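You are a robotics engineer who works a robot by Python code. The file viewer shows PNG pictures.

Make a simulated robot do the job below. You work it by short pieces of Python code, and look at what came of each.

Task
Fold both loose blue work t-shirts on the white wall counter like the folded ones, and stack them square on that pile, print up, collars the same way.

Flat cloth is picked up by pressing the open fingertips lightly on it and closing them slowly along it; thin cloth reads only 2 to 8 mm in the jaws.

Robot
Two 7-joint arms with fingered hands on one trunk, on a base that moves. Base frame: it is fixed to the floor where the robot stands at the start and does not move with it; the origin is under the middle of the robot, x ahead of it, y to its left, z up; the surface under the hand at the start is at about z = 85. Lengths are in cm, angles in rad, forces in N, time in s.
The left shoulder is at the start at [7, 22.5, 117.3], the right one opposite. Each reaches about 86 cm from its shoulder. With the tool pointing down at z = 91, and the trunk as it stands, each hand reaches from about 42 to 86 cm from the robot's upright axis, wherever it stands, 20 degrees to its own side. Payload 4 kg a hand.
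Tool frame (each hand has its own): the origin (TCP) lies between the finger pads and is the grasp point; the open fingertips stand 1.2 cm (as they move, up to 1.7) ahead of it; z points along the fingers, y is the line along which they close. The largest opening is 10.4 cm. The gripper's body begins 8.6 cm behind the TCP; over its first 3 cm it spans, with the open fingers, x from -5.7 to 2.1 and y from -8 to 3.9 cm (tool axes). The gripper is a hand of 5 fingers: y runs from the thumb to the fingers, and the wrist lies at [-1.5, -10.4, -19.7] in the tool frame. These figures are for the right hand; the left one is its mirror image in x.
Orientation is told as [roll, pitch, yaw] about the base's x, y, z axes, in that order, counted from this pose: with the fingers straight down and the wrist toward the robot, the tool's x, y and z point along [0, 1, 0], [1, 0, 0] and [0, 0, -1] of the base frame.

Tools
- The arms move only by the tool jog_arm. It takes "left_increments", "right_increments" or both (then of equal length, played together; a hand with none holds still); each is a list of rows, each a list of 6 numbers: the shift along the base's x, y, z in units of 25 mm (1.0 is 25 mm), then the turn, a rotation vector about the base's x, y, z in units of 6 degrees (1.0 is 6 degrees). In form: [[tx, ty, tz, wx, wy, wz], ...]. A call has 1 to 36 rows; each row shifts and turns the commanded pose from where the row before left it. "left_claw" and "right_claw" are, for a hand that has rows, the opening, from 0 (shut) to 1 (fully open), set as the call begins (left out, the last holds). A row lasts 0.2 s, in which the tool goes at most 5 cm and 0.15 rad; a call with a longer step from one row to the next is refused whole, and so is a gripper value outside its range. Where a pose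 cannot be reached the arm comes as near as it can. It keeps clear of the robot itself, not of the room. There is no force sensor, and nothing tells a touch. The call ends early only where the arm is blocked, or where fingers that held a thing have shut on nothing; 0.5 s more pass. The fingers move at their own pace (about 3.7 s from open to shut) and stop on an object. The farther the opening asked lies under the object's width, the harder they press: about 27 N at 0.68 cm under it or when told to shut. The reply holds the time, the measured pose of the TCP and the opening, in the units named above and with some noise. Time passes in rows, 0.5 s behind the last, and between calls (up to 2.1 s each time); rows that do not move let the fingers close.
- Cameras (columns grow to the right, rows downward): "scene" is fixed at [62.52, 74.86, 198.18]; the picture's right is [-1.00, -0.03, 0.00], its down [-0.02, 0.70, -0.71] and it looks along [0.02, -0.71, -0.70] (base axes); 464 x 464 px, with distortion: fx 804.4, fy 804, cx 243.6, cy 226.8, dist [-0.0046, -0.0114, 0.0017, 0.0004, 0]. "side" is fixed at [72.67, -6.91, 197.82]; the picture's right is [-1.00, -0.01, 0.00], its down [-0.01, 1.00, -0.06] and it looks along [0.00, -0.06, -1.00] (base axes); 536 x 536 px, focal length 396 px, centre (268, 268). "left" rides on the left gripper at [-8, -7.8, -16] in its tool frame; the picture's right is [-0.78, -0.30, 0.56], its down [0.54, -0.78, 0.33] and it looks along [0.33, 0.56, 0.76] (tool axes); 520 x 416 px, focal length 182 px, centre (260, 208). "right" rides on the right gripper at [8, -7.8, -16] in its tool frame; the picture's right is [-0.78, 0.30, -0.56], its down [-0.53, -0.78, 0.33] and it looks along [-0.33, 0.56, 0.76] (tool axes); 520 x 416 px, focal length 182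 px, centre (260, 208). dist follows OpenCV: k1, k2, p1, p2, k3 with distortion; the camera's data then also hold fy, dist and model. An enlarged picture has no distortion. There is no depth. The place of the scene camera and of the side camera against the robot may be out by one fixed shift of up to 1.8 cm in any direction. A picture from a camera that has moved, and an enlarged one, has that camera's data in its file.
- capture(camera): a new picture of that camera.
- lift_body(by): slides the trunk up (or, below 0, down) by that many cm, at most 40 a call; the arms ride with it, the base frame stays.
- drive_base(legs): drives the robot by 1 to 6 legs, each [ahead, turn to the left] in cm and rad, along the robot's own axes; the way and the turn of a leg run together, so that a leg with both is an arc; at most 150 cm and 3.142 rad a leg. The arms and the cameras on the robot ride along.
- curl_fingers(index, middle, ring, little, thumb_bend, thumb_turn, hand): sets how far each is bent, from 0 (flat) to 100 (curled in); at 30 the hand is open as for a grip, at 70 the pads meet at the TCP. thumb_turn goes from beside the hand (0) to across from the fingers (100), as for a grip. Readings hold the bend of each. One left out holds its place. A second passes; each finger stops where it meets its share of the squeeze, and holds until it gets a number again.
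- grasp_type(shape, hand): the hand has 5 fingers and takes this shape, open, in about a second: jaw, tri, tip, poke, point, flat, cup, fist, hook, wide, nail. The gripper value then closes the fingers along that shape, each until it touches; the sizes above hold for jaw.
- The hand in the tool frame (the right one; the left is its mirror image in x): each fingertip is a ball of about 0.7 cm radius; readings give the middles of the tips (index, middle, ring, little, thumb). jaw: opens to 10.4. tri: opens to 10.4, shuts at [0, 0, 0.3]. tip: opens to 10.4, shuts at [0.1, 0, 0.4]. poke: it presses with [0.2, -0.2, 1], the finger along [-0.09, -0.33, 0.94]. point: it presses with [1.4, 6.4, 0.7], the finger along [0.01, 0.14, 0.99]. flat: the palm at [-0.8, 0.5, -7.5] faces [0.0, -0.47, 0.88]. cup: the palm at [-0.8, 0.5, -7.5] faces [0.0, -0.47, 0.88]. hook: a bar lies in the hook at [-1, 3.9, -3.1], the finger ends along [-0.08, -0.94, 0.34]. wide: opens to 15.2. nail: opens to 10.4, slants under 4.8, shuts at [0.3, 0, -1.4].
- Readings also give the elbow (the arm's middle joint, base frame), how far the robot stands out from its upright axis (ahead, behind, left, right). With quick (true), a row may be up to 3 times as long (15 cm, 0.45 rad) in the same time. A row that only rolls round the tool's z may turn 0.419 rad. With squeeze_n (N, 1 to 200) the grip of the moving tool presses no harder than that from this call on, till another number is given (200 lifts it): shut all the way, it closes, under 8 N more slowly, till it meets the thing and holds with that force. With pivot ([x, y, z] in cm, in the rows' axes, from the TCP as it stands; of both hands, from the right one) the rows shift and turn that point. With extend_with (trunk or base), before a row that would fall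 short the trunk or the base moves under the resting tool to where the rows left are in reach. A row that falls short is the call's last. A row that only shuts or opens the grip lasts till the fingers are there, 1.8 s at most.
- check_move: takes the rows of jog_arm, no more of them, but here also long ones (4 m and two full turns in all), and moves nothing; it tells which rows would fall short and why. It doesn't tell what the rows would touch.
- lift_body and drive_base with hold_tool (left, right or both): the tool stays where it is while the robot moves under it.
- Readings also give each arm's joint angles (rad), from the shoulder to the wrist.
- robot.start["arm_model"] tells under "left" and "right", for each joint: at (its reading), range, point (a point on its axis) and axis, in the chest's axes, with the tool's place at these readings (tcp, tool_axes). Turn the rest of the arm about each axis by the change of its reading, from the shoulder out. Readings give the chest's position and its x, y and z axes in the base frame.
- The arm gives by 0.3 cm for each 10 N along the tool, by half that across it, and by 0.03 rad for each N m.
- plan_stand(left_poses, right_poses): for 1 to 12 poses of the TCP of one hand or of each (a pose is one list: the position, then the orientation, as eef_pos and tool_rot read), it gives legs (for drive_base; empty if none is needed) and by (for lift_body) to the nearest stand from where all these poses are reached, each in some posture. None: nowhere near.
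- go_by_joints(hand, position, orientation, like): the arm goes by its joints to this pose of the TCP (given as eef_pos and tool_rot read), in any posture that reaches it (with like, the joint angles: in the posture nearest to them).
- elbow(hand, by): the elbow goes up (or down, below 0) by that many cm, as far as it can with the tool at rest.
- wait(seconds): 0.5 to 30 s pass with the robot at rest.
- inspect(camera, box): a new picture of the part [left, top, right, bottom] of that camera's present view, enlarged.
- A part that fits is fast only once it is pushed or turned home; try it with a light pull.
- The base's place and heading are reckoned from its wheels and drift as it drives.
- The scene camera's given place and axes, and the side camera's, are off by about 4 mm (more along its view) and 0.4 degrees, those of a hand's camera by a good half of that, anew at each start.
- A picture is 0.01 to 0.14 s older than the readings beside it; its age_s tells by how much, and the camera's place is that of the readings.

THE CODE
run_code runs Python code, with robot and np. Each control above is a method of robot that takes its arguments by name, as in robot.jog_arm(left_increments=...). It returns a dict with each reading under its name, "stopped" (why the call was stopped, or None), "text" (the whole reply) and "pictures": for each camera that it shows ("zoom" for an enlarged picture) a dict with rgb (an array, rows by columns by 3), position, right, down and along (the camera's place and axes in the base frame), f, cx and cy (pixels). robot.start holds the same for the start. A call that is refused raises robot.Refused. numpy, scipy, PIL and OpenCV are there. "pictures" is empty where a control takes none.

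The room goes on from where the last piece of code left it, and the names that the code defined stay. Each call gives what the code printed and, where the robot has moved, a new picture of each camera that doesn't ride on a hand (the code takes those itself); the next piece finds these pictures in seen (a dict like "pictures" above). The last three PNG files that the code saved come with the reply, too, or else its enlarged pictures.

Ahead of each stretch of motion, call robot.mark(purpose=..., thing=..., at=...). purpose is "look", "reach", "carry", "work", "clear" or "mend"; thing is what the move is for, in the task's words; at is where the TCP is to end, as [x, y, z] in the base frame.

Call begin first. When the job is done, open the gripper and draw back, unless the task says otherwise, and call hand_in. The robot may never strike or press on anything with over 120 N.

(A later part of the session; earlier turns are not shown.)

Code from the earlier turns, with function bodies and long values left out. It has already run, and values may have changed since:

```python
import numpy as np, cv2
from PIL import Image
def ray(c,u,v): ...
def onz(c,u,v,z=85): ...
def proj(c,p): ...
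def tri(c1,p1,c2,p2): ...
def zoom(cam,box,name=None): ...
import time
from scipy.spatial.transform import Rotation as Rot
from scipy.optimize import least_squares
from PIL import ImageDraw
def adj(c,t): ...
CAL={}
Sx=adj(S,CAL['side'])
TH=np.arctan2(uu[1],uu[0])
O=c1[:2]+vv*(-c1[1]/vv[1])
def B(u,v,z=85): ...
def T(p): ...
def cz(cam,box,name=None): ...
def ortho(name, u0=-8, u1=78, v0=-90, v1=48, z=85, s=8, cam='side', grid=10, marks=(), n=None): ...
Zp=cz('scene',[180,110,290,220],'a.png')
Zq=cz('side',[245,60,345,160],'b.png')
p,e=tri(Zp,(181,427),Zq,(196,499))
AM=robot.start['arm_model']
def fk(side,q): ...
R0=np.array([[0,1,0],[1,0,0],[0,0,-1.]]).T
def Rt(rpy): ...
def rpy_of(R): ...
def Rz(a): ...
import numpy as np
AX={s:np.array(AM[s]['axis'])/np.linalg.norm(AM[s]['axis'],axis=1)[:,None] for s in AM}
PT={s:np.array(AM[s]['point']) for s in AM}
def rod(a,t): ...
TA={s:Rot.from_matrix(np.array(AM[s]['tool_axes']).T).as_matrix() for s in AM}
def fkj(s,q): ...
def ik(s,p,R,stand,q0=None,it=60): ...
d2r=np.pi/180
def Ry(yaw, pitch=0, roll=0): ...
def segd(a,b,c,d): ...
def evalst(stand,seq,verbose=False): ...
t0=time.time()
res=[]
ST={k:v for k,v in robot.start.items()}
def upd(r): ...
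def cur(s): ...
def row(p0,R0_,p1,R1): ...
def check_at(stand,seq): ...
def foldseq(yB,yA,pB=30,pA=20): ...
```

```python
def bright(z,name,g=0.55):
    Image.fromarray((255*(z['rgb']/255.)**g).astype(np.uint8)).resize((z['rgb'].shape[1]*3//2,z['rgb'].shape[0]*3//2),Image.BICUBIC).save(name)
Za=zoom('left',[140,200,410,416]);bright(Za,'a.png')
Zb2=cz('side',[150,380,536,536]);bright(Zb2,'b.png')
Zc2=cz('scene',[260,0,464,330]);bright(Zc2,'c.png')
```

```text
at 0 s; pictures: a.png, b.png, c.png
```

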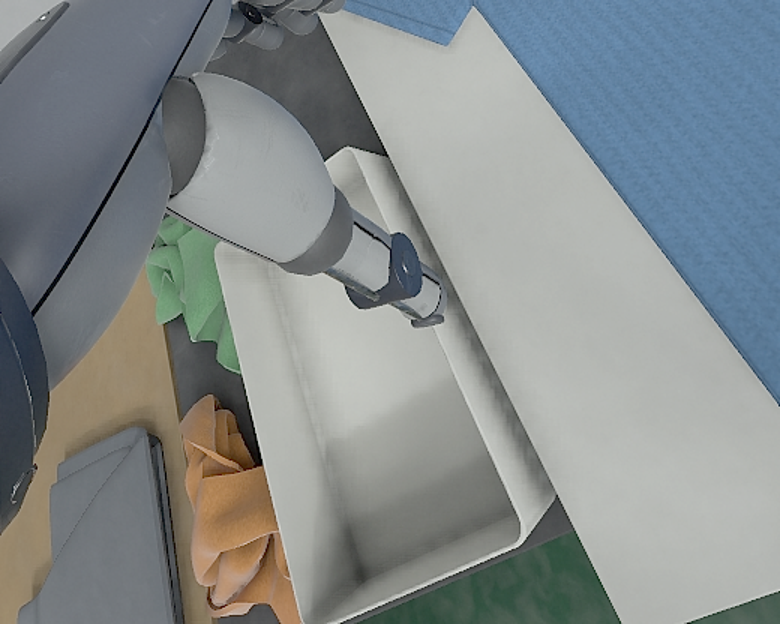

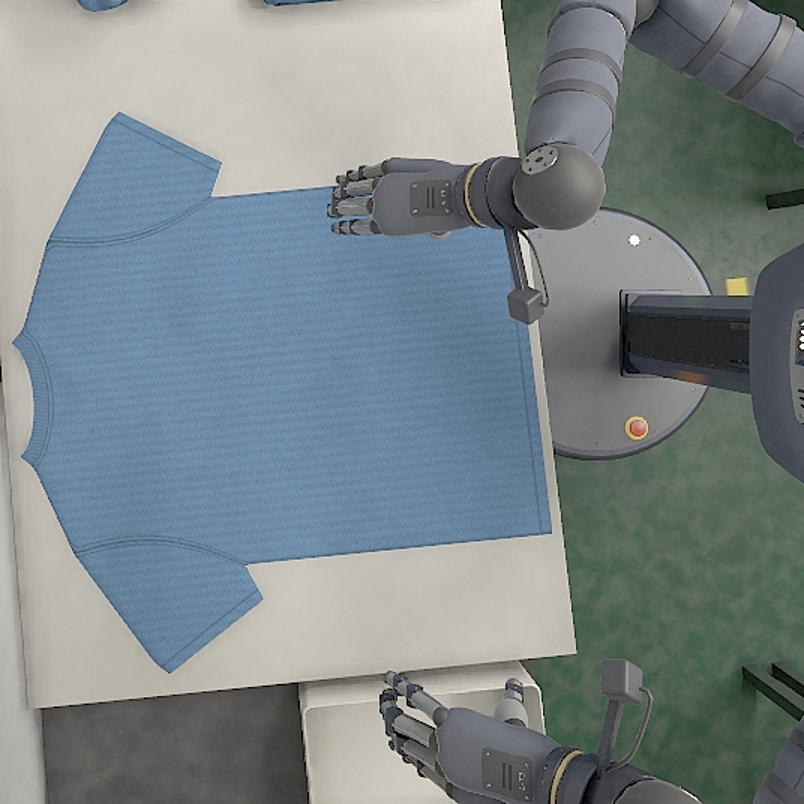

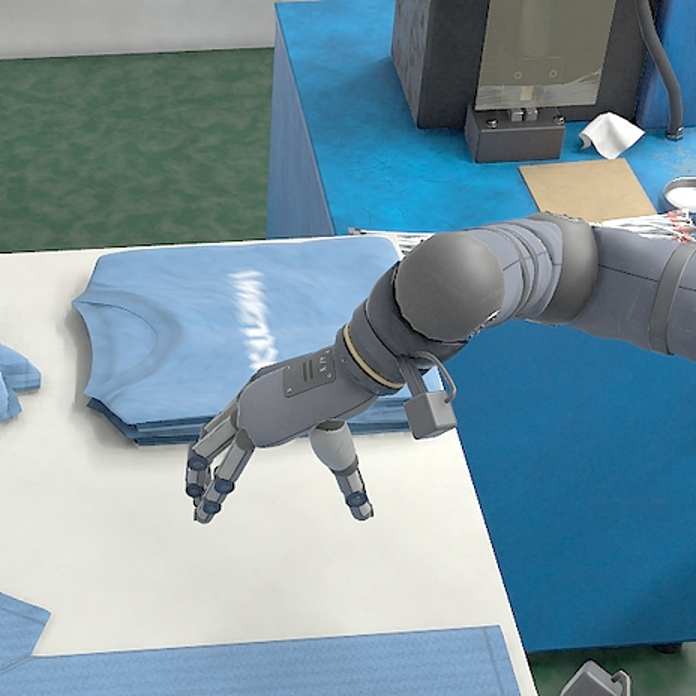

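```python
f=1/1.5
p,e=tri(Za,(521*f,543*f),Zb2,(541*f,688*f));print('bin rim front',T(p),e)
p,e=tri(Za,(347*f,148*f),Zb2,(303*f,708*f));print('bin rim back',T(p),e)
for z in (60,65,70,75):print(z,T(onz(Za,573*f,532*f,z)),T(onz(Za,365*f,622*f,z)),T(onz(Zb2,46*f,760*f,z)))
print('feet',T(onz(Zb2,742*f,670*f,3)),T(onz(Zb2,772*f,665*f,3)),T(onz(Zb2,790*f,722*f,3)),T(onz(Zb2,768*f,200*f,3)),T(onz(Zb2,803*f,196*f,3)))
print('bench floor',T(onz(Zc2,530*f,652*f,8)),T(onz(Zc2,695*f,642*f,8)), T(onz(Sx,390,128,8)))
print('robot',T([0,0,0]))
z=cz('side',[430,400,536,536]);bright(z,'a.png')
z=cz('side',[380,0,536,280]);bright(z,'b.png')
```

```text
bin rim front [ 6.46 42.46 89.42] 0.3639361675904448
bin rim back [37.   42.99 87.72] 0.6169102543996886
60 [ 0.11 51.31 60.  ] [-0.15 80.51 60.  ] [78.5 60.3 60. ]
65 [ 1.11 49.23 65.  ] [ 0.87 76.42 65.  ] [77.09 57.71 65.  ]
70 [ 2.11 47.15 70.  ] [ 1.89 72.33 70.  ] [75.68 55.13 70.  ]
75 [ 3.11 45.07 75.  ] [ 2.9  68.23 75.  ] [74.27 52.54 75.  ]
feet [-66.19  85.08   3.  ] [-73.21  84.63   3.  ] [-75.63  97.61   3.  ] [-86.55 -22.06   3.  ] [-94.97 -22.23   3.  ]
bench floor [-26.61 -84.12   8.  ] [-51.23 -83.91   8.  ] [-28.04 -85.55   8.  ]
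robot [-32.71   3.65   0.  ]
at 0 s; pictures: a.png, b.png
```

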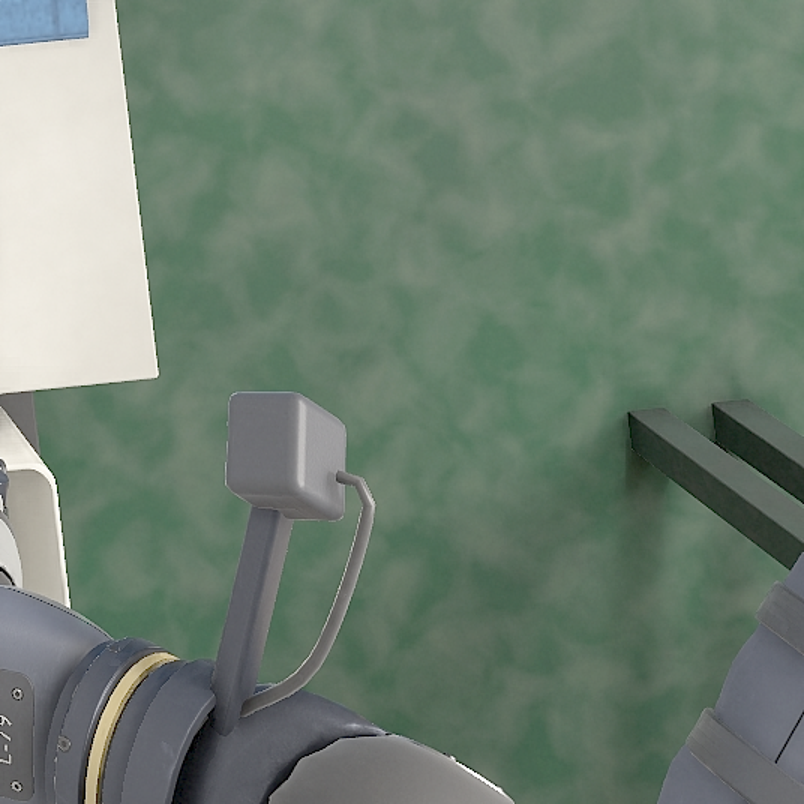

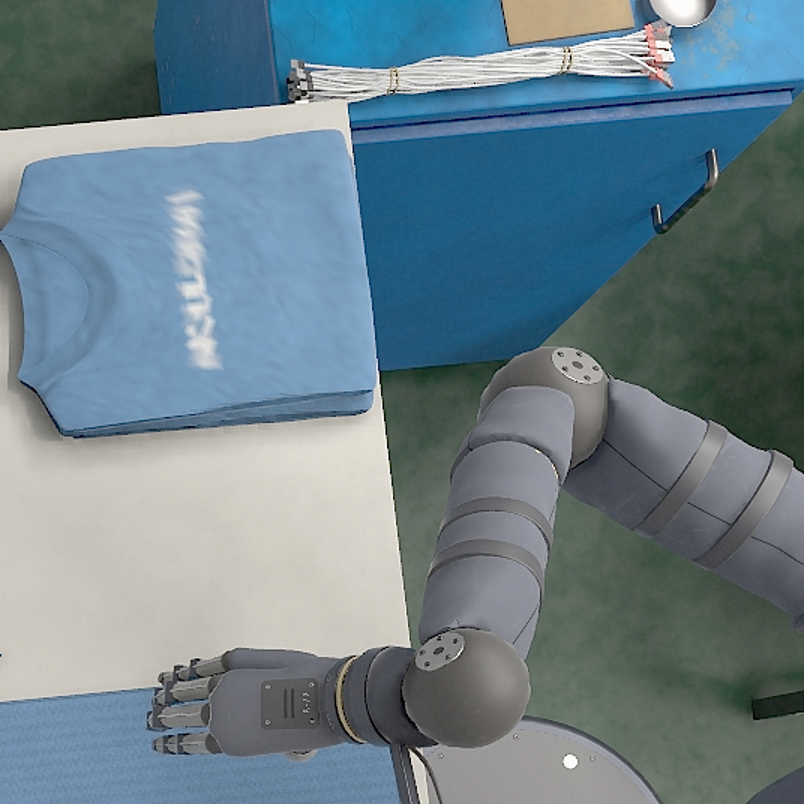

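```python
from scipy.interpolate import PchipInterpolator
from scipy.optimize import minimize
from scipy.spatial.transform import RotationSpline, Slerp
# counter frame -> reported base frame (heading, origin); refitted after drives
G={'th':TH,'o':O.copy()}
def toB(p):
    p=np.array(p,float);return Rz(G['th'])@p+[G['o'][0],G['o'][1],0]
def toC(p):
    p=np.array(p,float);return Rz(-G['th'])@(p-[G['o'][0],G['o'][1],0])
def curC(s):
    p,R=cur(s);return toC(p),Rz(-G['th'])@R
def standC():
    x,y,h=ST['robot x, y, heading'];p=toC([x,y,0]);return (p[0],p[1],h-G['th'],ST['chest position'][2])
def ypr(R):
    e=Rot.from_matrix(R@R0.T).as_euler('ZYX',degrees=True);return np.array([e[0],-e[1],e[2]])
def tipsC(s):
    p,R=curC(s);return p+np.array(ST[s+'_fingertips'])@R.T
def show():
    st=standC();print('t',ST['time'],'stopped',ST['stopped'],'stand',np.array([st[0],st[1],st[2]/d2r,st[3]]))
    for s in('left','right'):
        p,R=curC(s);print(' ',s,p,ypr(R),'w',ST[s+'_gripper_width'],'q',ST[s+'_joint angles'])
def mark(purpose,thing,p): robot.mark(purpose=purpose,thing=thing,at=[round(float(x),1) for x in toB(p)])
CMD={}
def sync():
    for s in('left','right'):CMD[s]=curC(s)
def plan(ways,step=3.5,rstep=.13,nmin=1,ease=True,start=None):
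    # ways: hand -> list of (p,R), equal lengths; smooth path through them
    hs=list(ways);W={s:[(start or CMD)[s]]+[(np.array(p,float),R) for p,R in ways[s]] for s in hs}
    n=len(W[hs[0]]);dt=[]
    for i in range(n-1):
        dt.append(max(max(np.linalg.norm(W[s][i+1][0]-W[s][i][0])/step,Rot.from_matrix(W[s][i+1][1]@W[s][i][1].T).magnitude()/rstep,.05) for s in hs))
    t=np.concatenate([[0],np.cumsum(dt)]);tt=np.linspace(0,t[-1],400)
    pos={s:(PchipInterpolator(t,np.array([w[0] for w in W[s]]))(tt)) for s in hs}
    rot={s:Slerp(t,Rot.from_matrix(np.array([w[1] for w in W[s]])))(tt) for s in hs}
    ds=np.max([np.maximum(np.linalg.norm(np.diff(pos[s],axis=0),axis=1)/step,(rot[s][1:]*rot[s][:-1].inv()).magnitude()/rstep) for s in hs],axis=0)+1e-9
    L=np.concatenate([[0],np.cumsum(ds)]);N=max(nmin,int(np.ceil(L[-1]+(1 if ease and L[-1]>2 else 0))))
    w=np.ones(N)
    if ease and N>2:w[0]=w[-1]=.5
    ts=np.interp(np.cumsum(w)/w.sum()*L[-1],L,tt)
    return {s:[(np.array([np.interp(x,tt,pos[s][:,k]) for k in range(3)]),Slerp(t,Rot.from_matrix(np.array([w_[1] for w_ in W[s]])))(min(x,t[-1])).as_matrix()) for x in ts] for s in hs}
def rows_of(poses,start=None):
    out={};Rg=Rz(G['th'])
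    for s in poses:
        p0,Q0=(start or CMD)[s];out[s]=[]
        for p,Q in poses[s]:
            out[s].append([round(float(x),4) for x in row(Rg@p0,Rg@Q0,Rg@p,Rg@Q)]);p0,Q0=p,Q
    return out
def check(ways,**kw):
    ps=plan(ways,**kw);n=len(next(iter(ps.values())))
    if n>36:
        idx=np.unique(np.round(np.linspace(0,n-1,36)).astype(int));ps={s:[ps[s][i] for i in idx] for s in ps}
    rw=rows_of(ps);r=robot.check_move(**{s+'_increments':rw[s] for s in rw})
    return '\n'.join(l for l in r['text'].split('\n') if 'fingertips' not in l)
def play(ps,claw=None,**kw):
    n=len(next(iter(ps.values())));k=int(np.ceil(n/36));cuts=np.round(np.linspace(0,n,k+1)).astype(int)
    for a,b in zip(cuts[:-1],cuts[1:]):
        part={s:ps[s][a:b] for s in ps};rw=rows_of(part);args={s+'_increments':rw[s] for s in rw}
        if claw and a==0:
            for s in claw:args[s+'_claw']=float(np.clip(claw[s]/10.4,0,1))
        r=upd(robot.jog_arm(**args,**kw))
        for s in part:CMD[s]=part[s][-1]
        bad=[l for l in r['text'].split('\n') if not any(l.startswith(x) for x in('left_','right_','time','trunk','robot x','stands','chest'))]
        if bad:print('REPLY:',bad)
        if r['stopped']:
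            print('STOPPED',r['stopped']);sync();return r
    return r
def go(ways,claw=None,step=3.5,rstep=.13,nmin=1,ease=True,**kw):
    return play(plan(ways,step,rstep,nmin,ease),claw,**kw)
def integ(st,legs,n=1):
    x,y,h=st[:3];tr=[]
    for d,a in legs:
        for k in range(n):
            dd,aa=d/n,a/n;c=dd*np.sinc(aa/2/np.pi);x+=c*np.cos(h+aa/2);y+=c*np.sin(h+aa/2);h+=aa;tr.append((x,y,h))
    return np.array(tr)
def legs_to(goal,nl=2,umax=-7,st=None,wt=25):
    st=st or standC();best=None;rs=np.random.RandomState(0)
    def cost(z):
        l=z.reshape(-1,2);return np.sum(np.sqrt(l[:,0]**2+(wt*l[:,1])**2+1))
    def eq(z):
        e=integ(st,z.reshape(-1,2))[-1];return [e[0]-goal[0],e[1]-goal[1],20*(e[2]-goal[2])]
    def ine(z):
        tr=integ(st,z.reshape(-1,2),6)
        return np.concatenate([umax-tr[:,0],np.hypot(tr[:,0]-4,tr[:,1]-41)-30,tr[:,1]+53,tr[:,0]+48])
    for k in range(25):
        z0=np.column_stack([rs.uniform(-40,40,nl),rs.uniform(-1.5,1.5,nl)]).ravel()
        s=minimize(cost,z0,constraints=[{'type':'eq','fun':eq},{'type':'ineq','fun':ine}],method='SLSQP')
        if s.success and (best is None or s.fun<best.fun):best=s
    return None if best is None else [[round(float(a),2),round(float(b),3)] for a,b in best.x.reshape(-1,2)]
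def drive(legs,**kw):
    r=upd(robot.drive_base(legs=legs,**kw));sync()
    if r['stopped']:print('STOPPED',r['stopped'])
    return r
sync();show()
goal=(-15,17,-72*d2r,117.3)
for nl in(2,3):
    l=legs_to(goal,nl);print(l,integ(standC(),l))
for yA,pA in((-30,0),(-30,20),(-45,0),(-45,20),(-55,0)):
    seq=foldseq(-40,yA,35,pA)
    print(yA,pA,np.round(evalst(goal,seq),1),check_at(goal,seq)[:300])
```

```text
t 0.0 stopped None stand [-32.76   3.4   -6.42 117.33]
  left [ 23.23  28.17 116.68] [-6.37 -0.    0.  ] w 10.36 q [1.557, 1.045, -0.918, 1.866, 1.288, -1.716, 0.693]
  right [ 22.84 -17.49 109.38] [-6.37 -0.    0.  ] w 10.36 q [1.377, 0.604, -0.934, 1.829, -2.203, 1.784, -2.208]
[[40.17, -1.38], [-41.12, 0.236]] [[ -6.99 -23.23  -1.49]
 [-15.01  17.    -1.26]]
[[24.5, -0.021], [1.78, -0.896], [-19.31, -0.228]] [[ -8.44   0.41  -0.13]
 [ -7.    -0.54  -1.03]
 [-14.99  16.99  -1.26]]
-30 0 [ 0.  23.1 20.3 58.4] every row is in reach
-30 20 [ 1.5 23.3 15.5 58.4] right hand would fall short: row 4, 5 (row 4: the arm would meet the robot's body; short by 2.8 cm and 0.052 rad; the last pose is in reach with the trunk moved by -20.0 cm; with extend_with the robot looks for a place from which the rows are in reach)
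-45 0 [ 0.  20.6 18.9 58.4] every row is in reach
-45 20 [ 0.  21.3 13.  58.4] right hand would fall short: row 4, 5 (row 4: the arm would meet the robot's body; short by 5.4 cm and 0.087 rad; the last pose is in reach with the trunk moved by -20.0 cm; with extend_with the robot looks for a place from which the rows are in reach)
-55 0 [ 0.  18.8 18.5 58.4] right hand would fall short: row 4, 5 (row 4: the arm would meet the robot's body; short by 1.2 cm and 0.0 rad; the last pose is in reach with the trunk moved by -15.0 cm; with extend_with the robot looks for a place from which the rows are in reach)
at 0 s; pictures: scene, side
```

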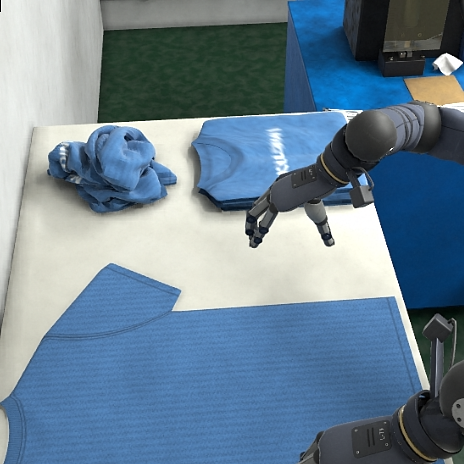

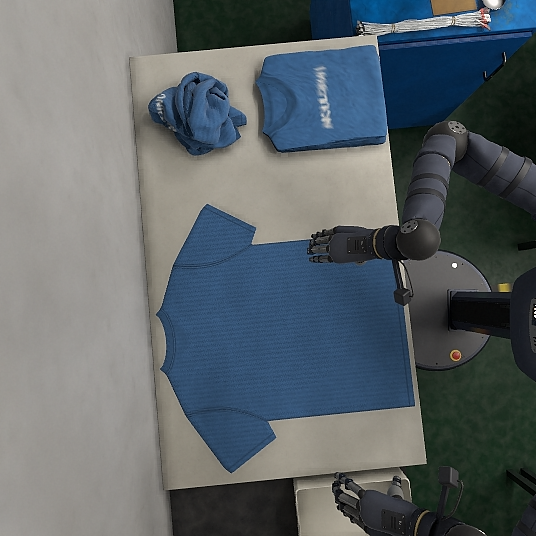

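```python
goal=(-18,19,-76*d2r,117.3)
for yA,pA in((-30,0),(-30,15),(-45,0),(-45,15),(-55,0)):
    seq=foldseq(-42,yA,35,pA)
    print(yA,pA,np.round(evalst(goal,seq),1),check_at(goal,seq)[:200])
l=legs_to(goal,3,umax=-13);print(l,integ(standC(),l))
mark('reach','flat blue t-shirt',(53,-34,93))
drive(l);show()
```

```text
-30 0 [ 0.  21.9 23.5 60.6] every row is in reach
-30 15 [ 0.  22.5 19.5 60.6] every row is in reach
-45 0 [ 0.  19.1 22.2 60.6] every row is in reach
-45 15 [ 0.  18.9 17.6 60.6] right hand would fall short: row 4, 5 (row 4: the arm would meet the robot's body; short by 1.9 cm and 0.017 rad; the last pose is in reach with the trunk moved by -20.0 cm; with extend_with the robot
-55 0 [ 0.  17.4 22.  60.6] every row is in reach
[[20.27, -0.212], [0.0, -1.0], [-20.6, -0.002]] [[-13.    -0.97  -0.32]
 [-13.    -0.97  -1.32]
 [-18.01  19.01  -1.33]]
t 6.0 stopped None stand [-17.43  19.16 -77.01 117.33]
  left [ 24.69 -25.44 116.62] [-76.67  -0.11   0.  ] w 10.36 q [1.555, 1.045, -0.916, 1.868, 1.288, -1.717, 0.693]
  right [-18.4  -40.5  109.33] [-76.67  -0.11   0.  ] w 10.36 q [1.377, 0.606, -0.935, 1.829, -2.203, 1.782, -2.208]
at 6 s; pictures: scene, side
```

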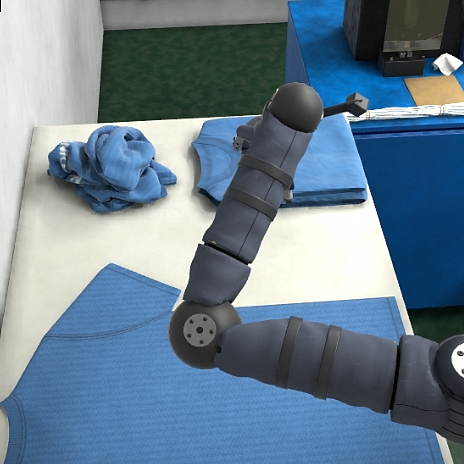

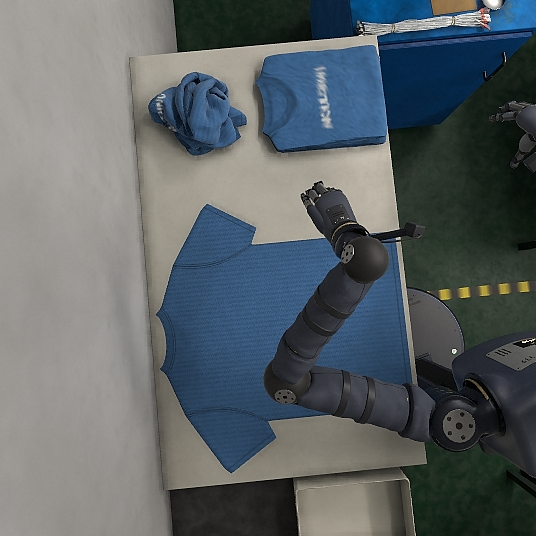

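```python
from scipy.ndimage import map_coordinates, gaussian_filter
def cap(cam):
    r=robot.capture(camera=cam);return r['pictures'][cam]
def camC(c,cam):
    # camera data in the counter frame
    d=dict(c)
    if cam in CAL:
        c=adj(c,CAL[cam]);Rg=Rz(-TH);d['position']=Rg@(c['position']-[O[0],O[1],0])
    else:
        Rg=Rz(-G['th']);d['position']=toC(c['position'])
    for k in('right','down','along'):d[k]=Rg@np.array(c[k])
    return d
def pj(c,X):
    q=np.atleast_2d(X)-c['position'];d=q@c['along']
    return np.column_stack([c['cx']+c['f']*(q@c['right'])/d,c['cy']+c.get('fy',c['f'])*(q@c['down'])/d]),d
def shot(cam,box=None,name=None,g=0.7,up=1.5):
    c=camC(cap(cam) if box is None else zoom(cam,box),cam)
    if name:
        im=Image.fromarray((255*(c['rgb']/255.)**g).astype(np.uint8));im.resize((int(im.width*up),int(im.height*up)),Image.BICUBIC).save(name)
    return c
def look(cam,p,half,name,g=0.7,up=1.5,marks=None):
    c0=camC(cap(cam),cam);(px,),d=pj(c0,np.array(p,float));h=half*c0['f']/d[0];H,Wd=c0['rgb'].shape[:2]
    hx=h*Wd/H
    x=np.clip(px[0],min(hx,Wd/2),max(Wd-hx,Wd/2));y=np.clip(px[1],min(h,H/2),max(H-h,H/2))
    c=shot(cam,[max(0,x-hx),max(0,y-h),min(Wd,x+hx),min(H,y+h)],name,g,up)
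    if marks is not None:
        im=Image.open(name);dr=ImageDraw.Draw(im)
        for q in pj(c,np.array(marks,float))[0]*up:dr.ellipse([q[0]-3,q[1]-3,q[0]+3,q[1]+3],outline=(255,0,0))
        im.save(name)
    return c
TABLE=[((0,-83.94),(0,40.47)),((0,40.47),(73.3,40.5)),((73.35,-83.97),(0,-83.94))]
def edgepts(segs,ds=1.5,z=85):
    out=[]
    for a,b in segs:
        a,b=np.array(a,float),np.array(b,float);L=np.linalg.norm(b-a);t=(b-a)/L
        for s in np.arange(1,L-.9,ds):out.append([*(a+t*s),z,-t[1],t[0]])
    return np.array(out)   # normal points outward (to the left of a->b)
def clothedges(u0=0.5,u1=72.5,v0=-48,v1=40):
    s=6;raw=ortho('tmp.jpg',u0,u1,v0,v1,85.2,s,grid=0).astype(float)
    bl=gaussian_filter((raw[...,2]-raw[...,0])/(raw.sum(2)+20),1);br=raw.mean(2)
    m=(bl>.13).astype(np.uint8);cs,_=cv2.findContours(m,cv2.RETR_EXTERNAL,cv2.CHAIN_APPROX_NONE);out=[]
    gy,gx=np.gradient(gaussian_filter(m.astype(float),3))
    for c in cs:
        if len(c)<200:continue
        for x,y in c[::8,0]:
            n=-np.array([gx[y,x],gy[y,x]]);n/=np.linalg.norm(n)+1e-9
            xo,yo=int(x+n[0]*6),int(y+n[1]*6);xi,yi=int(x-n[0]*6),int(y-n[1]*6)
            if not(0<=xo<m.shape[1] and 0<=yo<m.shape[0] and 0<=xi<m.shape[1] and 0<=yi<m.shape[0]):continue
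            if br[yo,xo]>120 and bl[yi,xi]>.2:out.append([u1-(y+.5+.5*n[1])/s,v1-(x+.5+.5*n[0])/s,85.2,-n[1],-n[0]])
    return np.array(out).reshape(-1,5)
def refit(cloth=True,apply=True,cams=('left','right'),names=('a.png','b.png'),rng=2.5):
    E=[(edgepts(TABLE),-1)]+([(clothedges(),+1)] if cloth else []);obs=[];pics={}
    for cam in cams:
        c=camC(cap(cam),cam);pics[cam]=c;im=c['rgb'].astype(float);H,Wd=im.shape[:2];red=im[...,0]
        for pts,sg in E:
            for e in pts:
                ss=np.arange(-rng,rng+.01,.1);X=e[:3]+ss[:,None]*[e[3],e[4],0];px,d=pj(c,X)
                if d.min()<8 or px.min()<2 or px[:,0].max()>Wd-3 or px[:,1].max()>H-3:continue
                res=np.linalg.norm(px[-1]-px[0])/(2*rng)
                if res<1.6:continue
                pr=np.array([map_coordinates(im[...,k],[px[:,1]-.5,px[:,0]-.5],order=1) for k in range(3)])
                w=pr[:,:3].mean(1) if sg<0 else pr[:,-3:].mean(1);o=pr[:,-3:].mean(1) if sg<0 else pr[:,:3].mean(1)
                if w[0]<85 or abs(w[0]-w[2])>.25*w[0] or o[0]>.62*w[0]:continue
                if sg>0 and o[2]<1.5*o[0]:continue
                g=sg*np.gradient(pr[0]);k=g.argmax()
                if g[k]<=0:continue
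                m=(g>.4*g[k])&(abs(ss-ss[k])<.8);s0=(ss*g)[m].sum()/g[m].sum()
                obs.append([*(e[:2]+s0*e[3:5]),*e[:2],*e[3:5],res,cam=='left'])
    A=np.array(obs,float);st=np.array(standC()[:2])
    def rs(t):
        R=Rz(t[2])[:2,:2];return (((A[:,:2]-st)@R.T+st+t[:2]-A[:,2:4])*A[:,4:6]).sum(1)
    s=least_squares(lambda t:np.concatenate([rs(t)/.25,t[:2]/5,t[2:]/.1]),np.zeros(3),loss='cauchy');t=s.x;r=rs(t)
    print('refit n',len(A),'left',int(A[:,7].sum()),'n_u',int((abs(A[:,4])>.6).sum()),'n_v',int((abs(A[:,5])>.6).sum()),'shift',t[:2],'deg',round(t[2]/d2r,2),'med res',round(np.median(abs(r)),2))
    if apply:
        # true = Rz(t)(old-st)+st+t
        stB=toB([*st,0]);old={s_:(toB(CMD[s_][0]),Rz(G['th'])@CMD[s_][1]) for s_ in CMD}
        G['th']-=t[2];G['o']=(stB-Rz(G['th'])@[*(st+t[:2]),0])[:2]
        for s_ in CMD:CMD[s_]=(toC(old[s_][0]),Rz(-G['th'])@old[s_][1])
    for cam,nm in zip(cams,names):
        c=shot(cam,None,nm,up=1.7);im=Image.open(nm);dr=ImageDraw.Draw(im)
        for pts,_ in E:
            px,d=pj(c,pts[:,:3])
            for q in px[d>3]*1.7:dr.ellipse([q[0]-1,q[1]-1,q[0]+1,q[1]+1],fill=(255,0,0))
        im.save(nm)
refit();show()
```

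```text
refit n 69 left 52 n_u 52 n_v 18 shift [ 0.4  -0.11] deg 0.01 med res 0.06
t 6.0 stopped None stand [-17.03  19.05 -77.01 117.33]
  left [ 25.1  -25.54 116.62] [-76.66  -0.11   0.  ] w 10.36 q [1.555, 1.045, -0.916, 1.868, 1.288, -1.717, 0.693]
  right [-17.99 -40.61 109.33] [-76.66  -0.11   0.  ] w 10.36 q [1.377, 0.606, -0.935, 1.829, -2.203, 1.782, -2.208]
at 6 s; pictures: a.png, b.png
```

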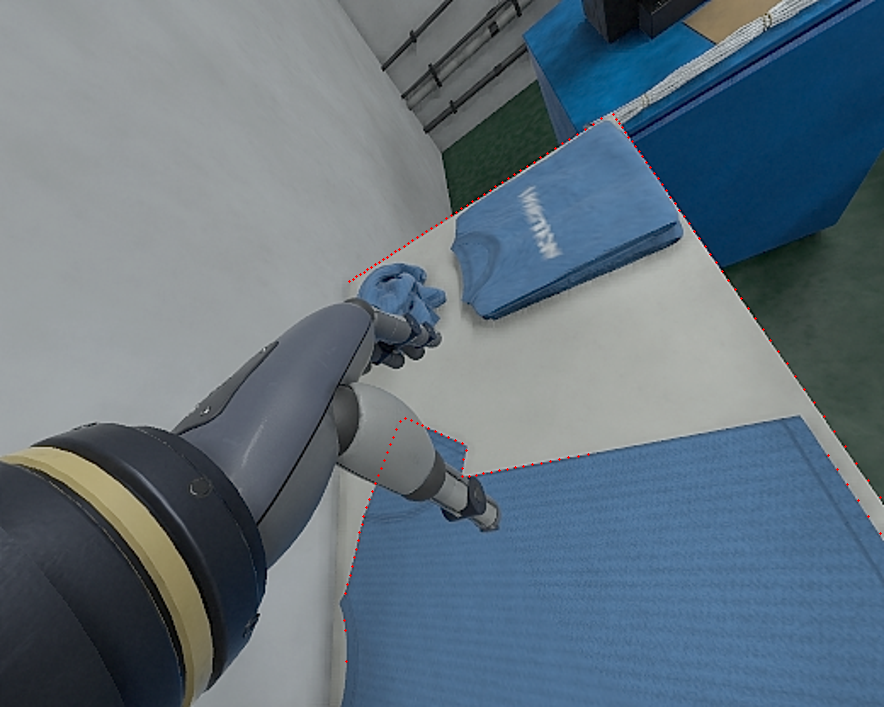

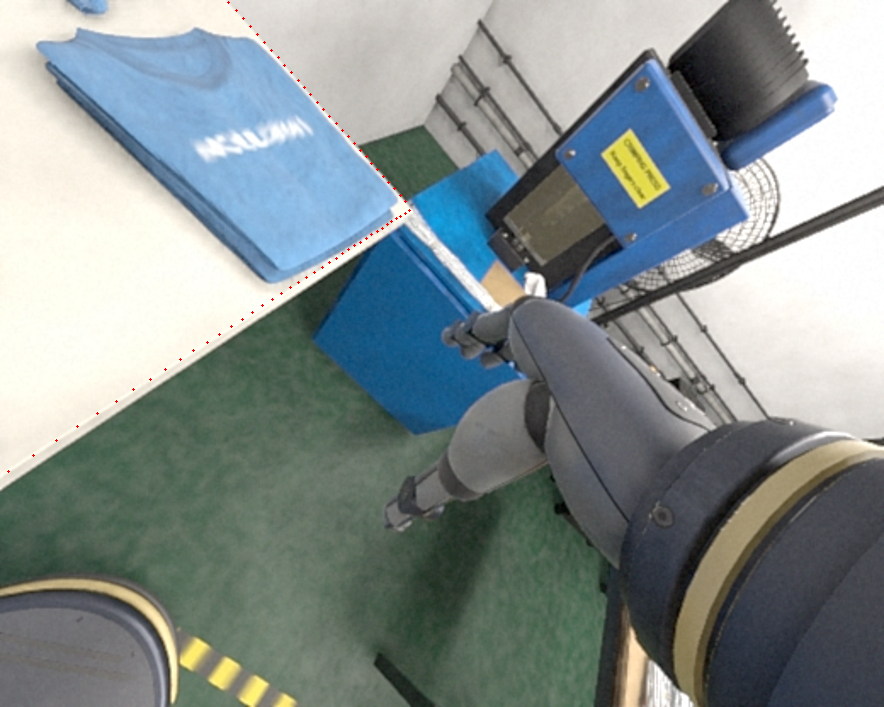

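```python
pB=np.array([53.3,-33.6,0]);pA=np.array([4.8,-22.4,0]);RB=Ry(-38);RA=Ry(-32)
Z=lambda z:np.array([0,0,z])
ways={'left':[(pB+[-4,1,97],RB),(pB+Z(88.5),RB)],'right':[(pA+[-3,-2,97],RA),(pA+Z(88.5),RA)]}
print(check(ways))
mark('reach','sleeve and hem corner of the flat t-shirt',pB+Z(86.7))
go(ways,claw={'left':4.4,'right':4.4});show()
for s in('left','right'):print(s,ST[s+'_fingertips'],ST[s+'_bend'],'\n',tipsC(s),CMD[s][0])
look('left',pB+Z(85),10,'a.png');look('right',pA+Z(85),10,'b.png');
```

```text
every row is in reach
REPLY: ["left joints allow a turn about the tool's z of: [0.873, -0.873]", "right joints allow a turn about the tool's z of: [1.047, -0.524]"]
t 9.2 stopped None stand [-17.03  19.05 -77.01 117.39]
  left [ 53.27 -33.48  88.52] [-38.04   0.29  -0.17] w 4.28 q [1.152, 0.913, -1.068, 0.929, 0.848, -1.037, 0.752]
  right [  4.79 -22.24  88.55] [-32.14  -0.    -0.11] w 4.38 q [1.059, 0.197, -1.337, 1.85, -2.471, 1.335, -2.382]
left [[-0.57, 2.92, 0.34], [1.04, 2.95, 0.33], [2.67, 3.03, 0.02], [4.22, 3.22, -1.18], [-0.06, -3.0, 0.2]] [53.0, 53.0, 53.0, 52.0, 54.0, 100.0] 
 [[ 55.22 -35.73  88.2 ]
 [ 56.23 -34.48  88.2 ]
 [ 57.3  -33.24  88.51]
 [ 58.4  -32.13  89.7 ]
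 [ 50.87 -31.68  88.31]] [ 53.3 -33.6  88.5]
right [[0.56, 2.97, 0.4], [-1.07, 2.94, 0.41], [-2.72, 3.0, -0.02], [-4.32, 3.2, -1.21], [0.04, -2.96, 0.29]] [53.0, 53.0, 53.0, 53.0, 53.0, 100.0] 
 [[  7.6  -23.34  88.15]
 [  6.71 -24.71  88.14]
 [  5.88 -26.14  88.58]
 [  5.2  -27.59  89.77]
 [  2.3  -20.63  88.26]] [  4.8 -22.4  88.5]
at 9 s; pictures: scene, side, a.png, b.png
```

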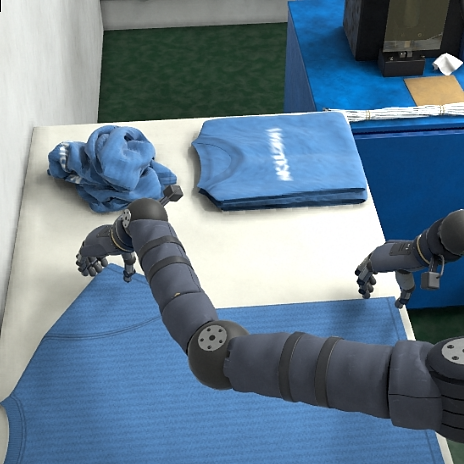

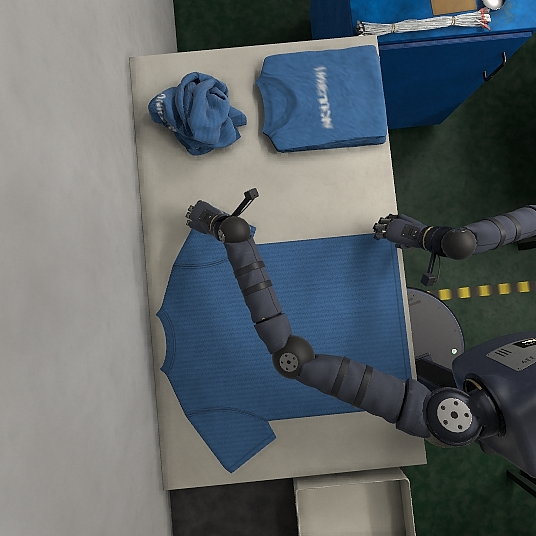

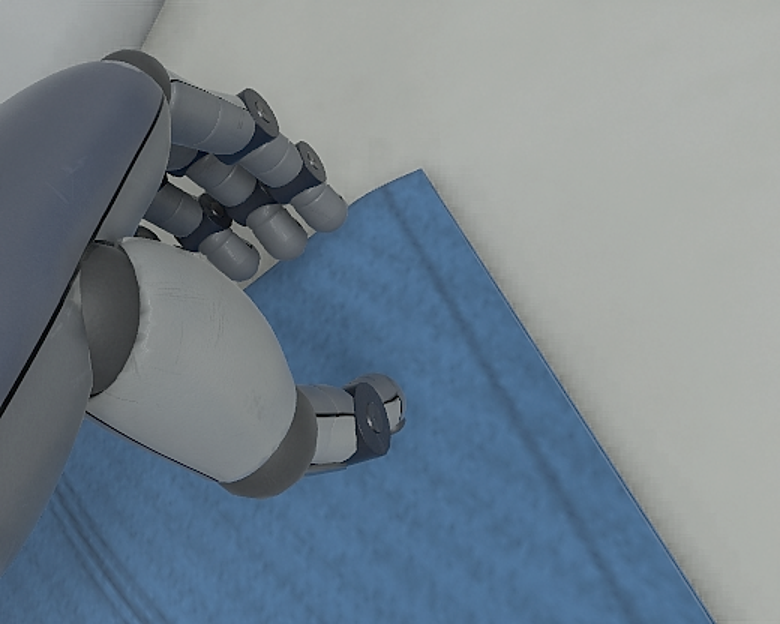

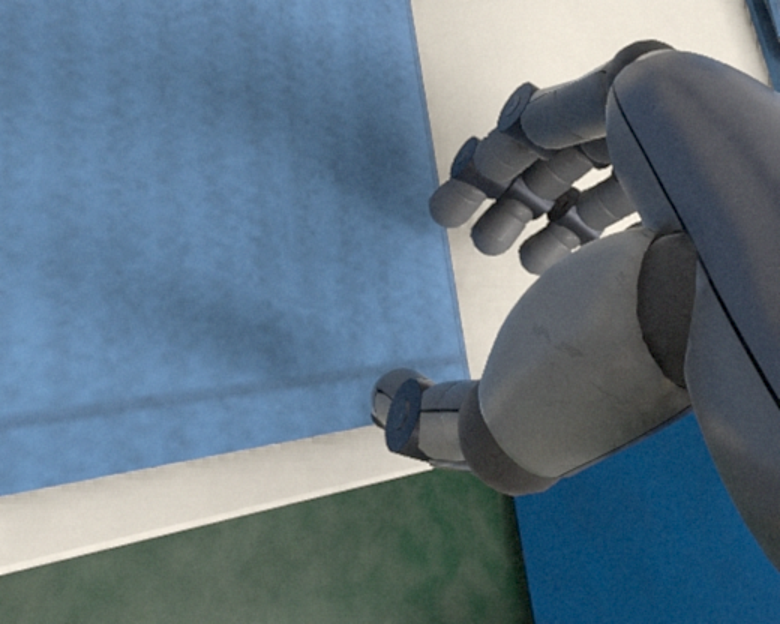

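```python
cl=look('left',pB+Z(85),10,None);cr=look('right',pA+Z(85),10,None)
print('sleeve tip by left cam',onz(cl,421/1.5,169/1.5,85.2),' hem edge by right cam',onz(cr,412/1.5,0,85.2),onz(cr,468/1.5,378/1.5,85.2),onz(cr,0,495/1.5,85.2))
def dz():
    for s in('left','right'):print('  ',s,'meas-cmd',curC(s)[0]-CMD[s][0],'z',round(curC(s)[0][2],2),'w',ST[s+'_gripper_width'],'tips z',np.array(ST[s+'_fingertips'])[:,2])
go({'left':[(pB+Z(86.2),RB)],'right':[(pA+Z(86.2),RA)]},step=.8);dz()
```

```text
sleeve tip by left cam [ 54.52 -38.35  85.2 ]  hem edge by right cam [ 16.84 -25.09  85.2 ] [  2.48 -24.85  85.2 ] [  1.72 -12.05  85.2 ]
REPLY: ["left joints allow a turn about the tool's z of: [0.873, -0.873]", "right joints allow a turn about the tool's z of: [2.094, -0.524]"]
   left meas-cmd [-0.04  0.06  0.15] z 86.35 w 4.3 tips z [ 0.34  0.33  0.02 -1.18  0.2 ]
   right meas-cmd [0.   0.11 0.16] z 86.36 w 4.4 tips z [ 0.4   0.41 -0.02 -1.21  0.29]
at 11 s; pictures: scene, side, 086_zoom.png, 088_zoom.png
```

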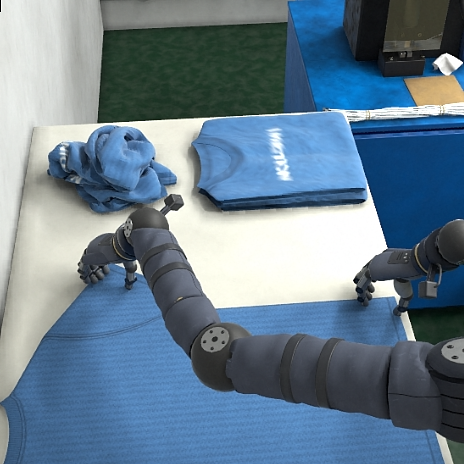

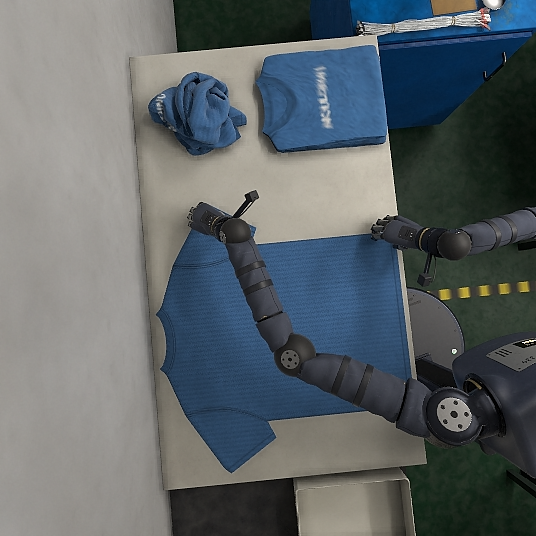

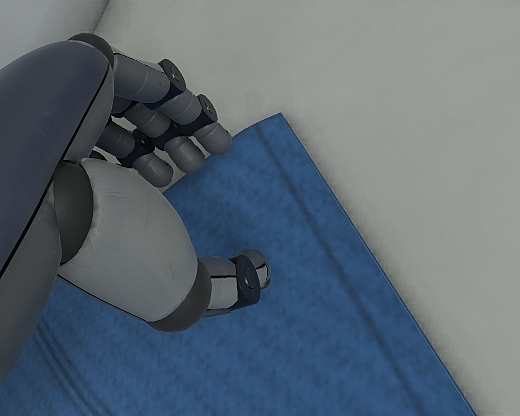

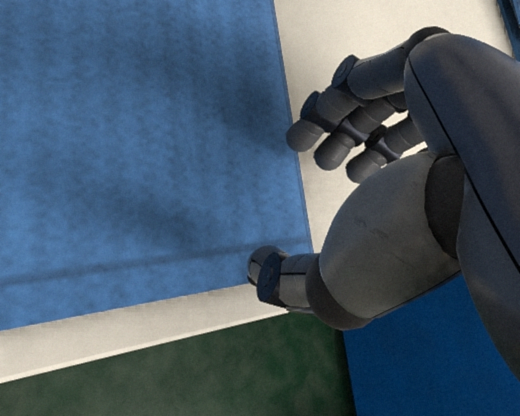

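```python
def play(ps,claw=None,**kw):
    n=len(next(iter(ps.values())));k=int(np.ceil(n/36));cuts=np.round(np.linspace(0,n,k+1)).astype(int)
    for a,b in zip(cuts[:-1],cuts[1:]):
        part={s:ps[s][a:b] for s in ps};rw=rows_of(part);args={s+'_increments':rw[s] for s in rw}
        if claw and a==0:
            for s in claw:args[s+'_claw']=float(np.clip(claw[s]/10.4,0,1))
        r=upd(robot.jog_arm(**args,**kw))
        for s in part:CMD[s]=part[s][-1]
        bad=[l for l in r['text'].split('\n') if 'joints allow' not in l and not any(l.startswith(x) for x in('left_','right_','time','trunk','robot x','stands','chest'))]
        if bad:print('REPLY:',bad)
        if r['stopped'] or any('short' in l for l in bad):
            print('STOPPED',r['stopped']);sync();raise RuntimeError('stopped')
    return r
def pinch(hs,dzz=0,n=9,shift=None):
    ps={}
    for s in hs:
        p,R=CMD[s];sh=np.zeros(3) if not shift or s not in shift else np.array(shift[s],float)
        ps[s]=[(p+Z(dzz)+sh*min(1,(k+1)/max(1,n-1)),R) for k in range(n)]
    return play(ps,claw={s:0 for s in hs})
pinch(['left','right'],-.15,10);dz();show()
look('left',pB+Z(85),10,'a.png');look('right',pA+Z(85),10,'b.png');look('scene',(30,-28,85),38,'c.png',up=2);
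```

```text
left meas-cmd [-0.13  0.11  0.32] z 86.37 w 0.0 tips z [ 0.36  0.36  0.04 -1.31  0.45]
   right meas-cmd [-0.01  0.1   0.36] z 86.41 w 0.0 tips z [ 0.39  0.47  0.09 -1.22  0.49]
t 13.1 stopped None stand [-17.03  19.05 -77.01 117.39]
  left [ 53.17 -33.49  86.37] [-38.04   0.29  -0.17] w 0.0 q [1.119, 0.89, -1.066, 0.894, 0.84, -0.991, 0.757]
  right [  4.79 -22.3   86.41] [-32.26   0.23  -0.11] w 0.0 q [1.031, 0.202, -1.367, 1.824, -2.508, 1.286, -2.381]
at 14 s; pictures: scene, side, a.png, b.png, c.png
```

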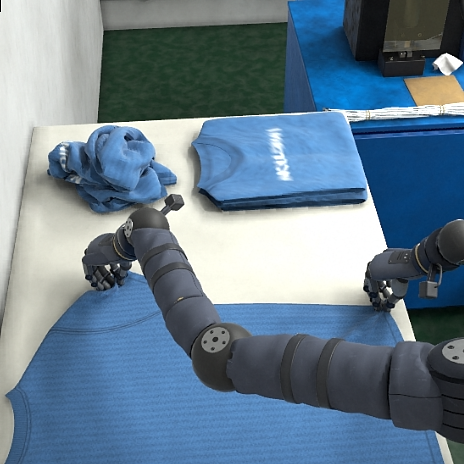

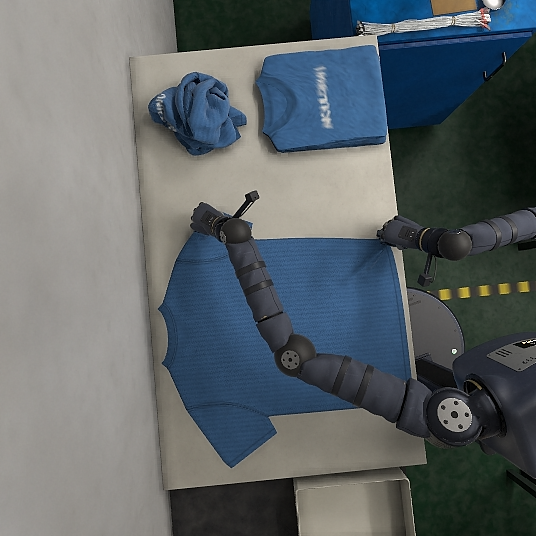

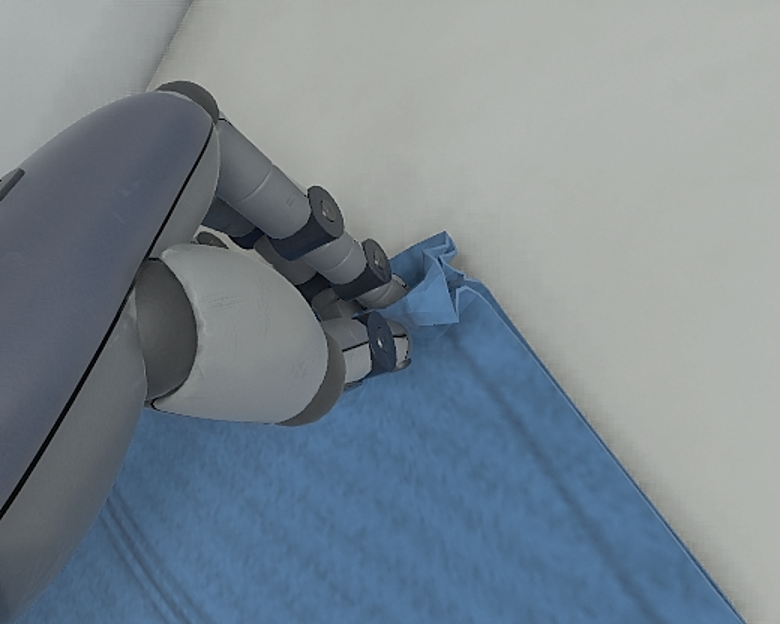

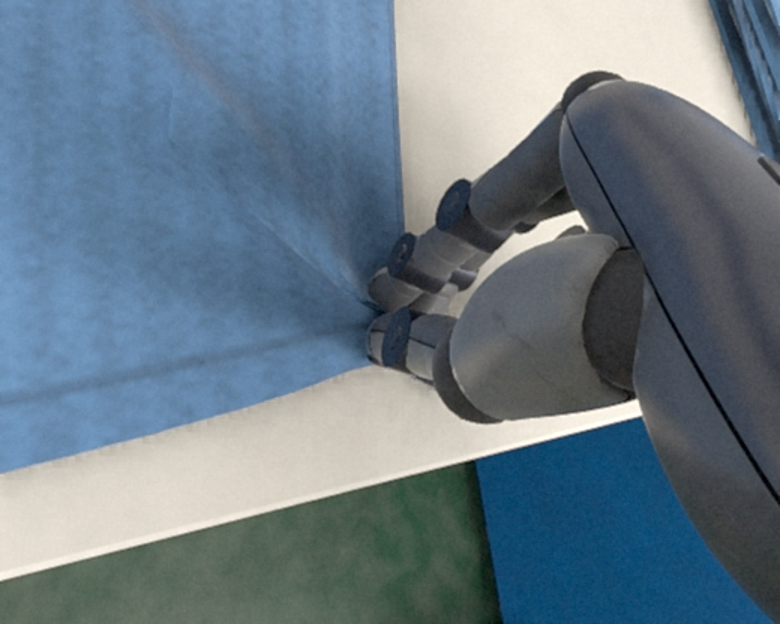

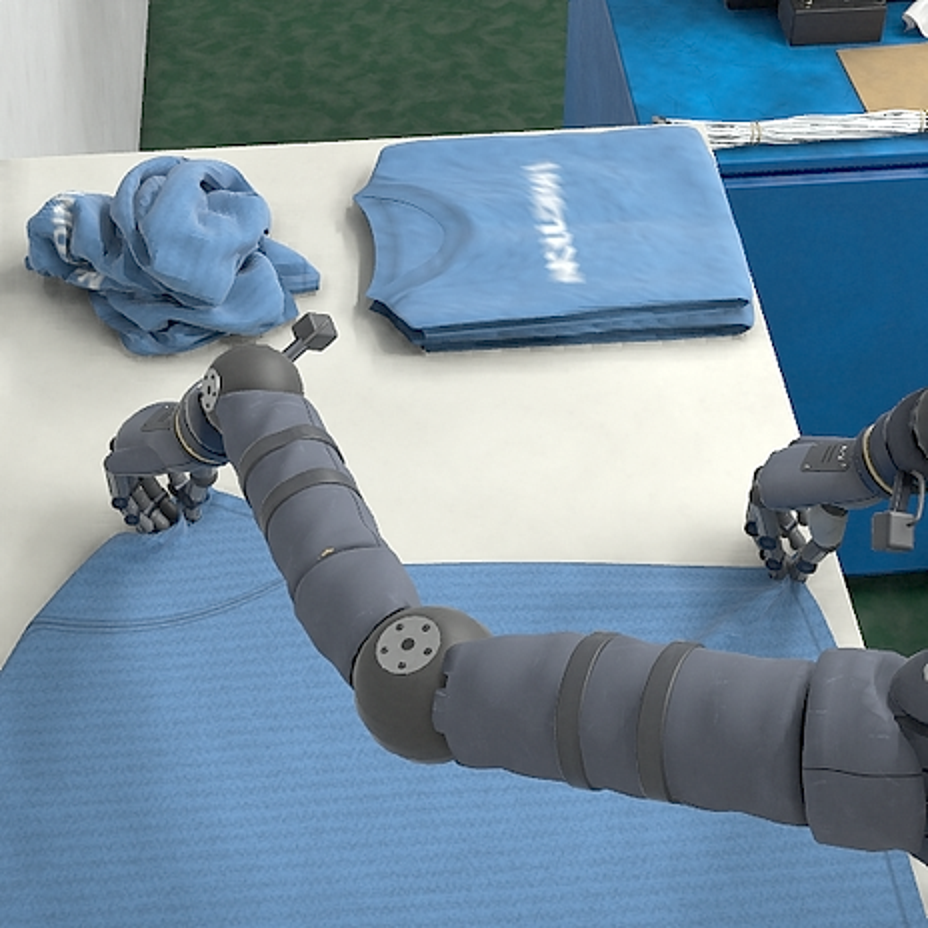

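```python
ortho('a.png',-6,76,-46,44,s=11,grid=5);
print(tipsC('left'),tipsC('right'))
```

```text
[[ 53.13 -34.26  86.01]
 [ 54.04 -32.86  86.01]
 [ 54.83 -31.48  86.32]
 [ 55.87 -30.19  87.67]
 [ 52.49 -32.87  85.92]] [[  5.32 -21.99  86.02]
 [  4.67 -23.04  85.94]
 [  3.27 -24.54  86.33]
 [  2.69 -26.07  87.64]
 [  3.98 -21.75  85.92]]
at 14 s; pictures: a.png
```

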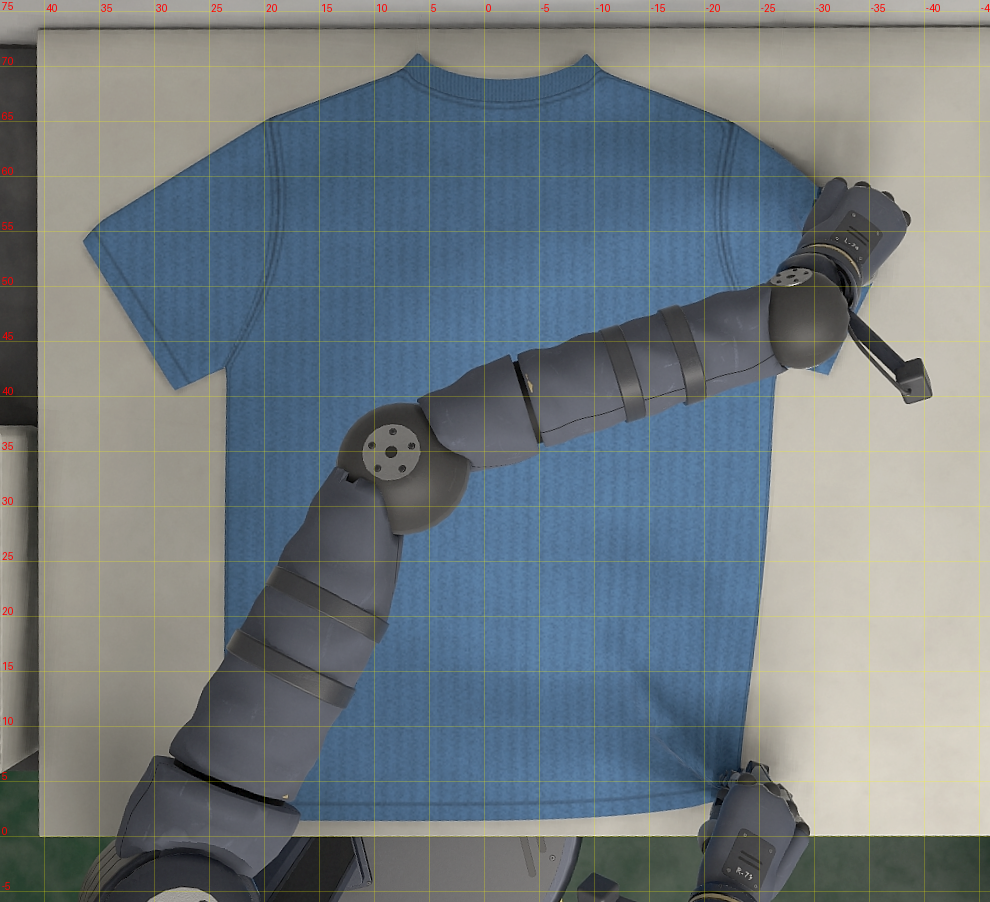

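```python
def arc(p0,p1,h,R0_,R1,n=8):
    out=[];sl=Slerp([0,1],Rot.from_matrix(np.array([R0_,R1])));p0=np.array(p0,float);p1=np.array(p1,float)
    for k in range(1,n+1):
        a=np.pi*k/n;f=(1-np.cos(a))/2;f=.75*f+.25*k/n
        out.append((p0+(p1-p0)*f+Z(h*np.sin(a)),sl(k/n).as_matrix()))
    return out
ways={'left':arc(CMD['left'][0],(51.3,1.3,88.6),11.5,RB,Ry(-50,35)),'right':arc(CMD['right'][0],(4.6,-8.6,87.6),4.8,RA,Ry(-32,12))}
print(check(ways))
mark('work','right side of the flat t-shirt (fold)',(51.3,1.3,88.6))
go(ways,step=2.2);show()
ortho('a.png',-6,76,-46,44,s=11,grid=5);look('left',CMD['left'][0]+[0,-6,-2],16,'b.png');look('right',CMD['right'][0]+[5,-3,-2],14,'c.png');
```

```text
every row is in reach
t 18.6 stopped None stand [-17.03  19.05 -77.01 117.31]
  left [51.24  1.36 88.65] [-50.08  34.78  -0.11] w 0.0 q [1.819, 2.321, -2.26, 2.005, -0.545, -0.267, 1.824]
  right [ 4.52 -8.49 87.61] [-32.14  11.8    0.  ] w 0.0 q [1.201, 0.094, -1.787, 2.197, -2.852, 1.429, -1.724]
at 19 s; pictures: scene, side, a.png, b.png, c.png
```

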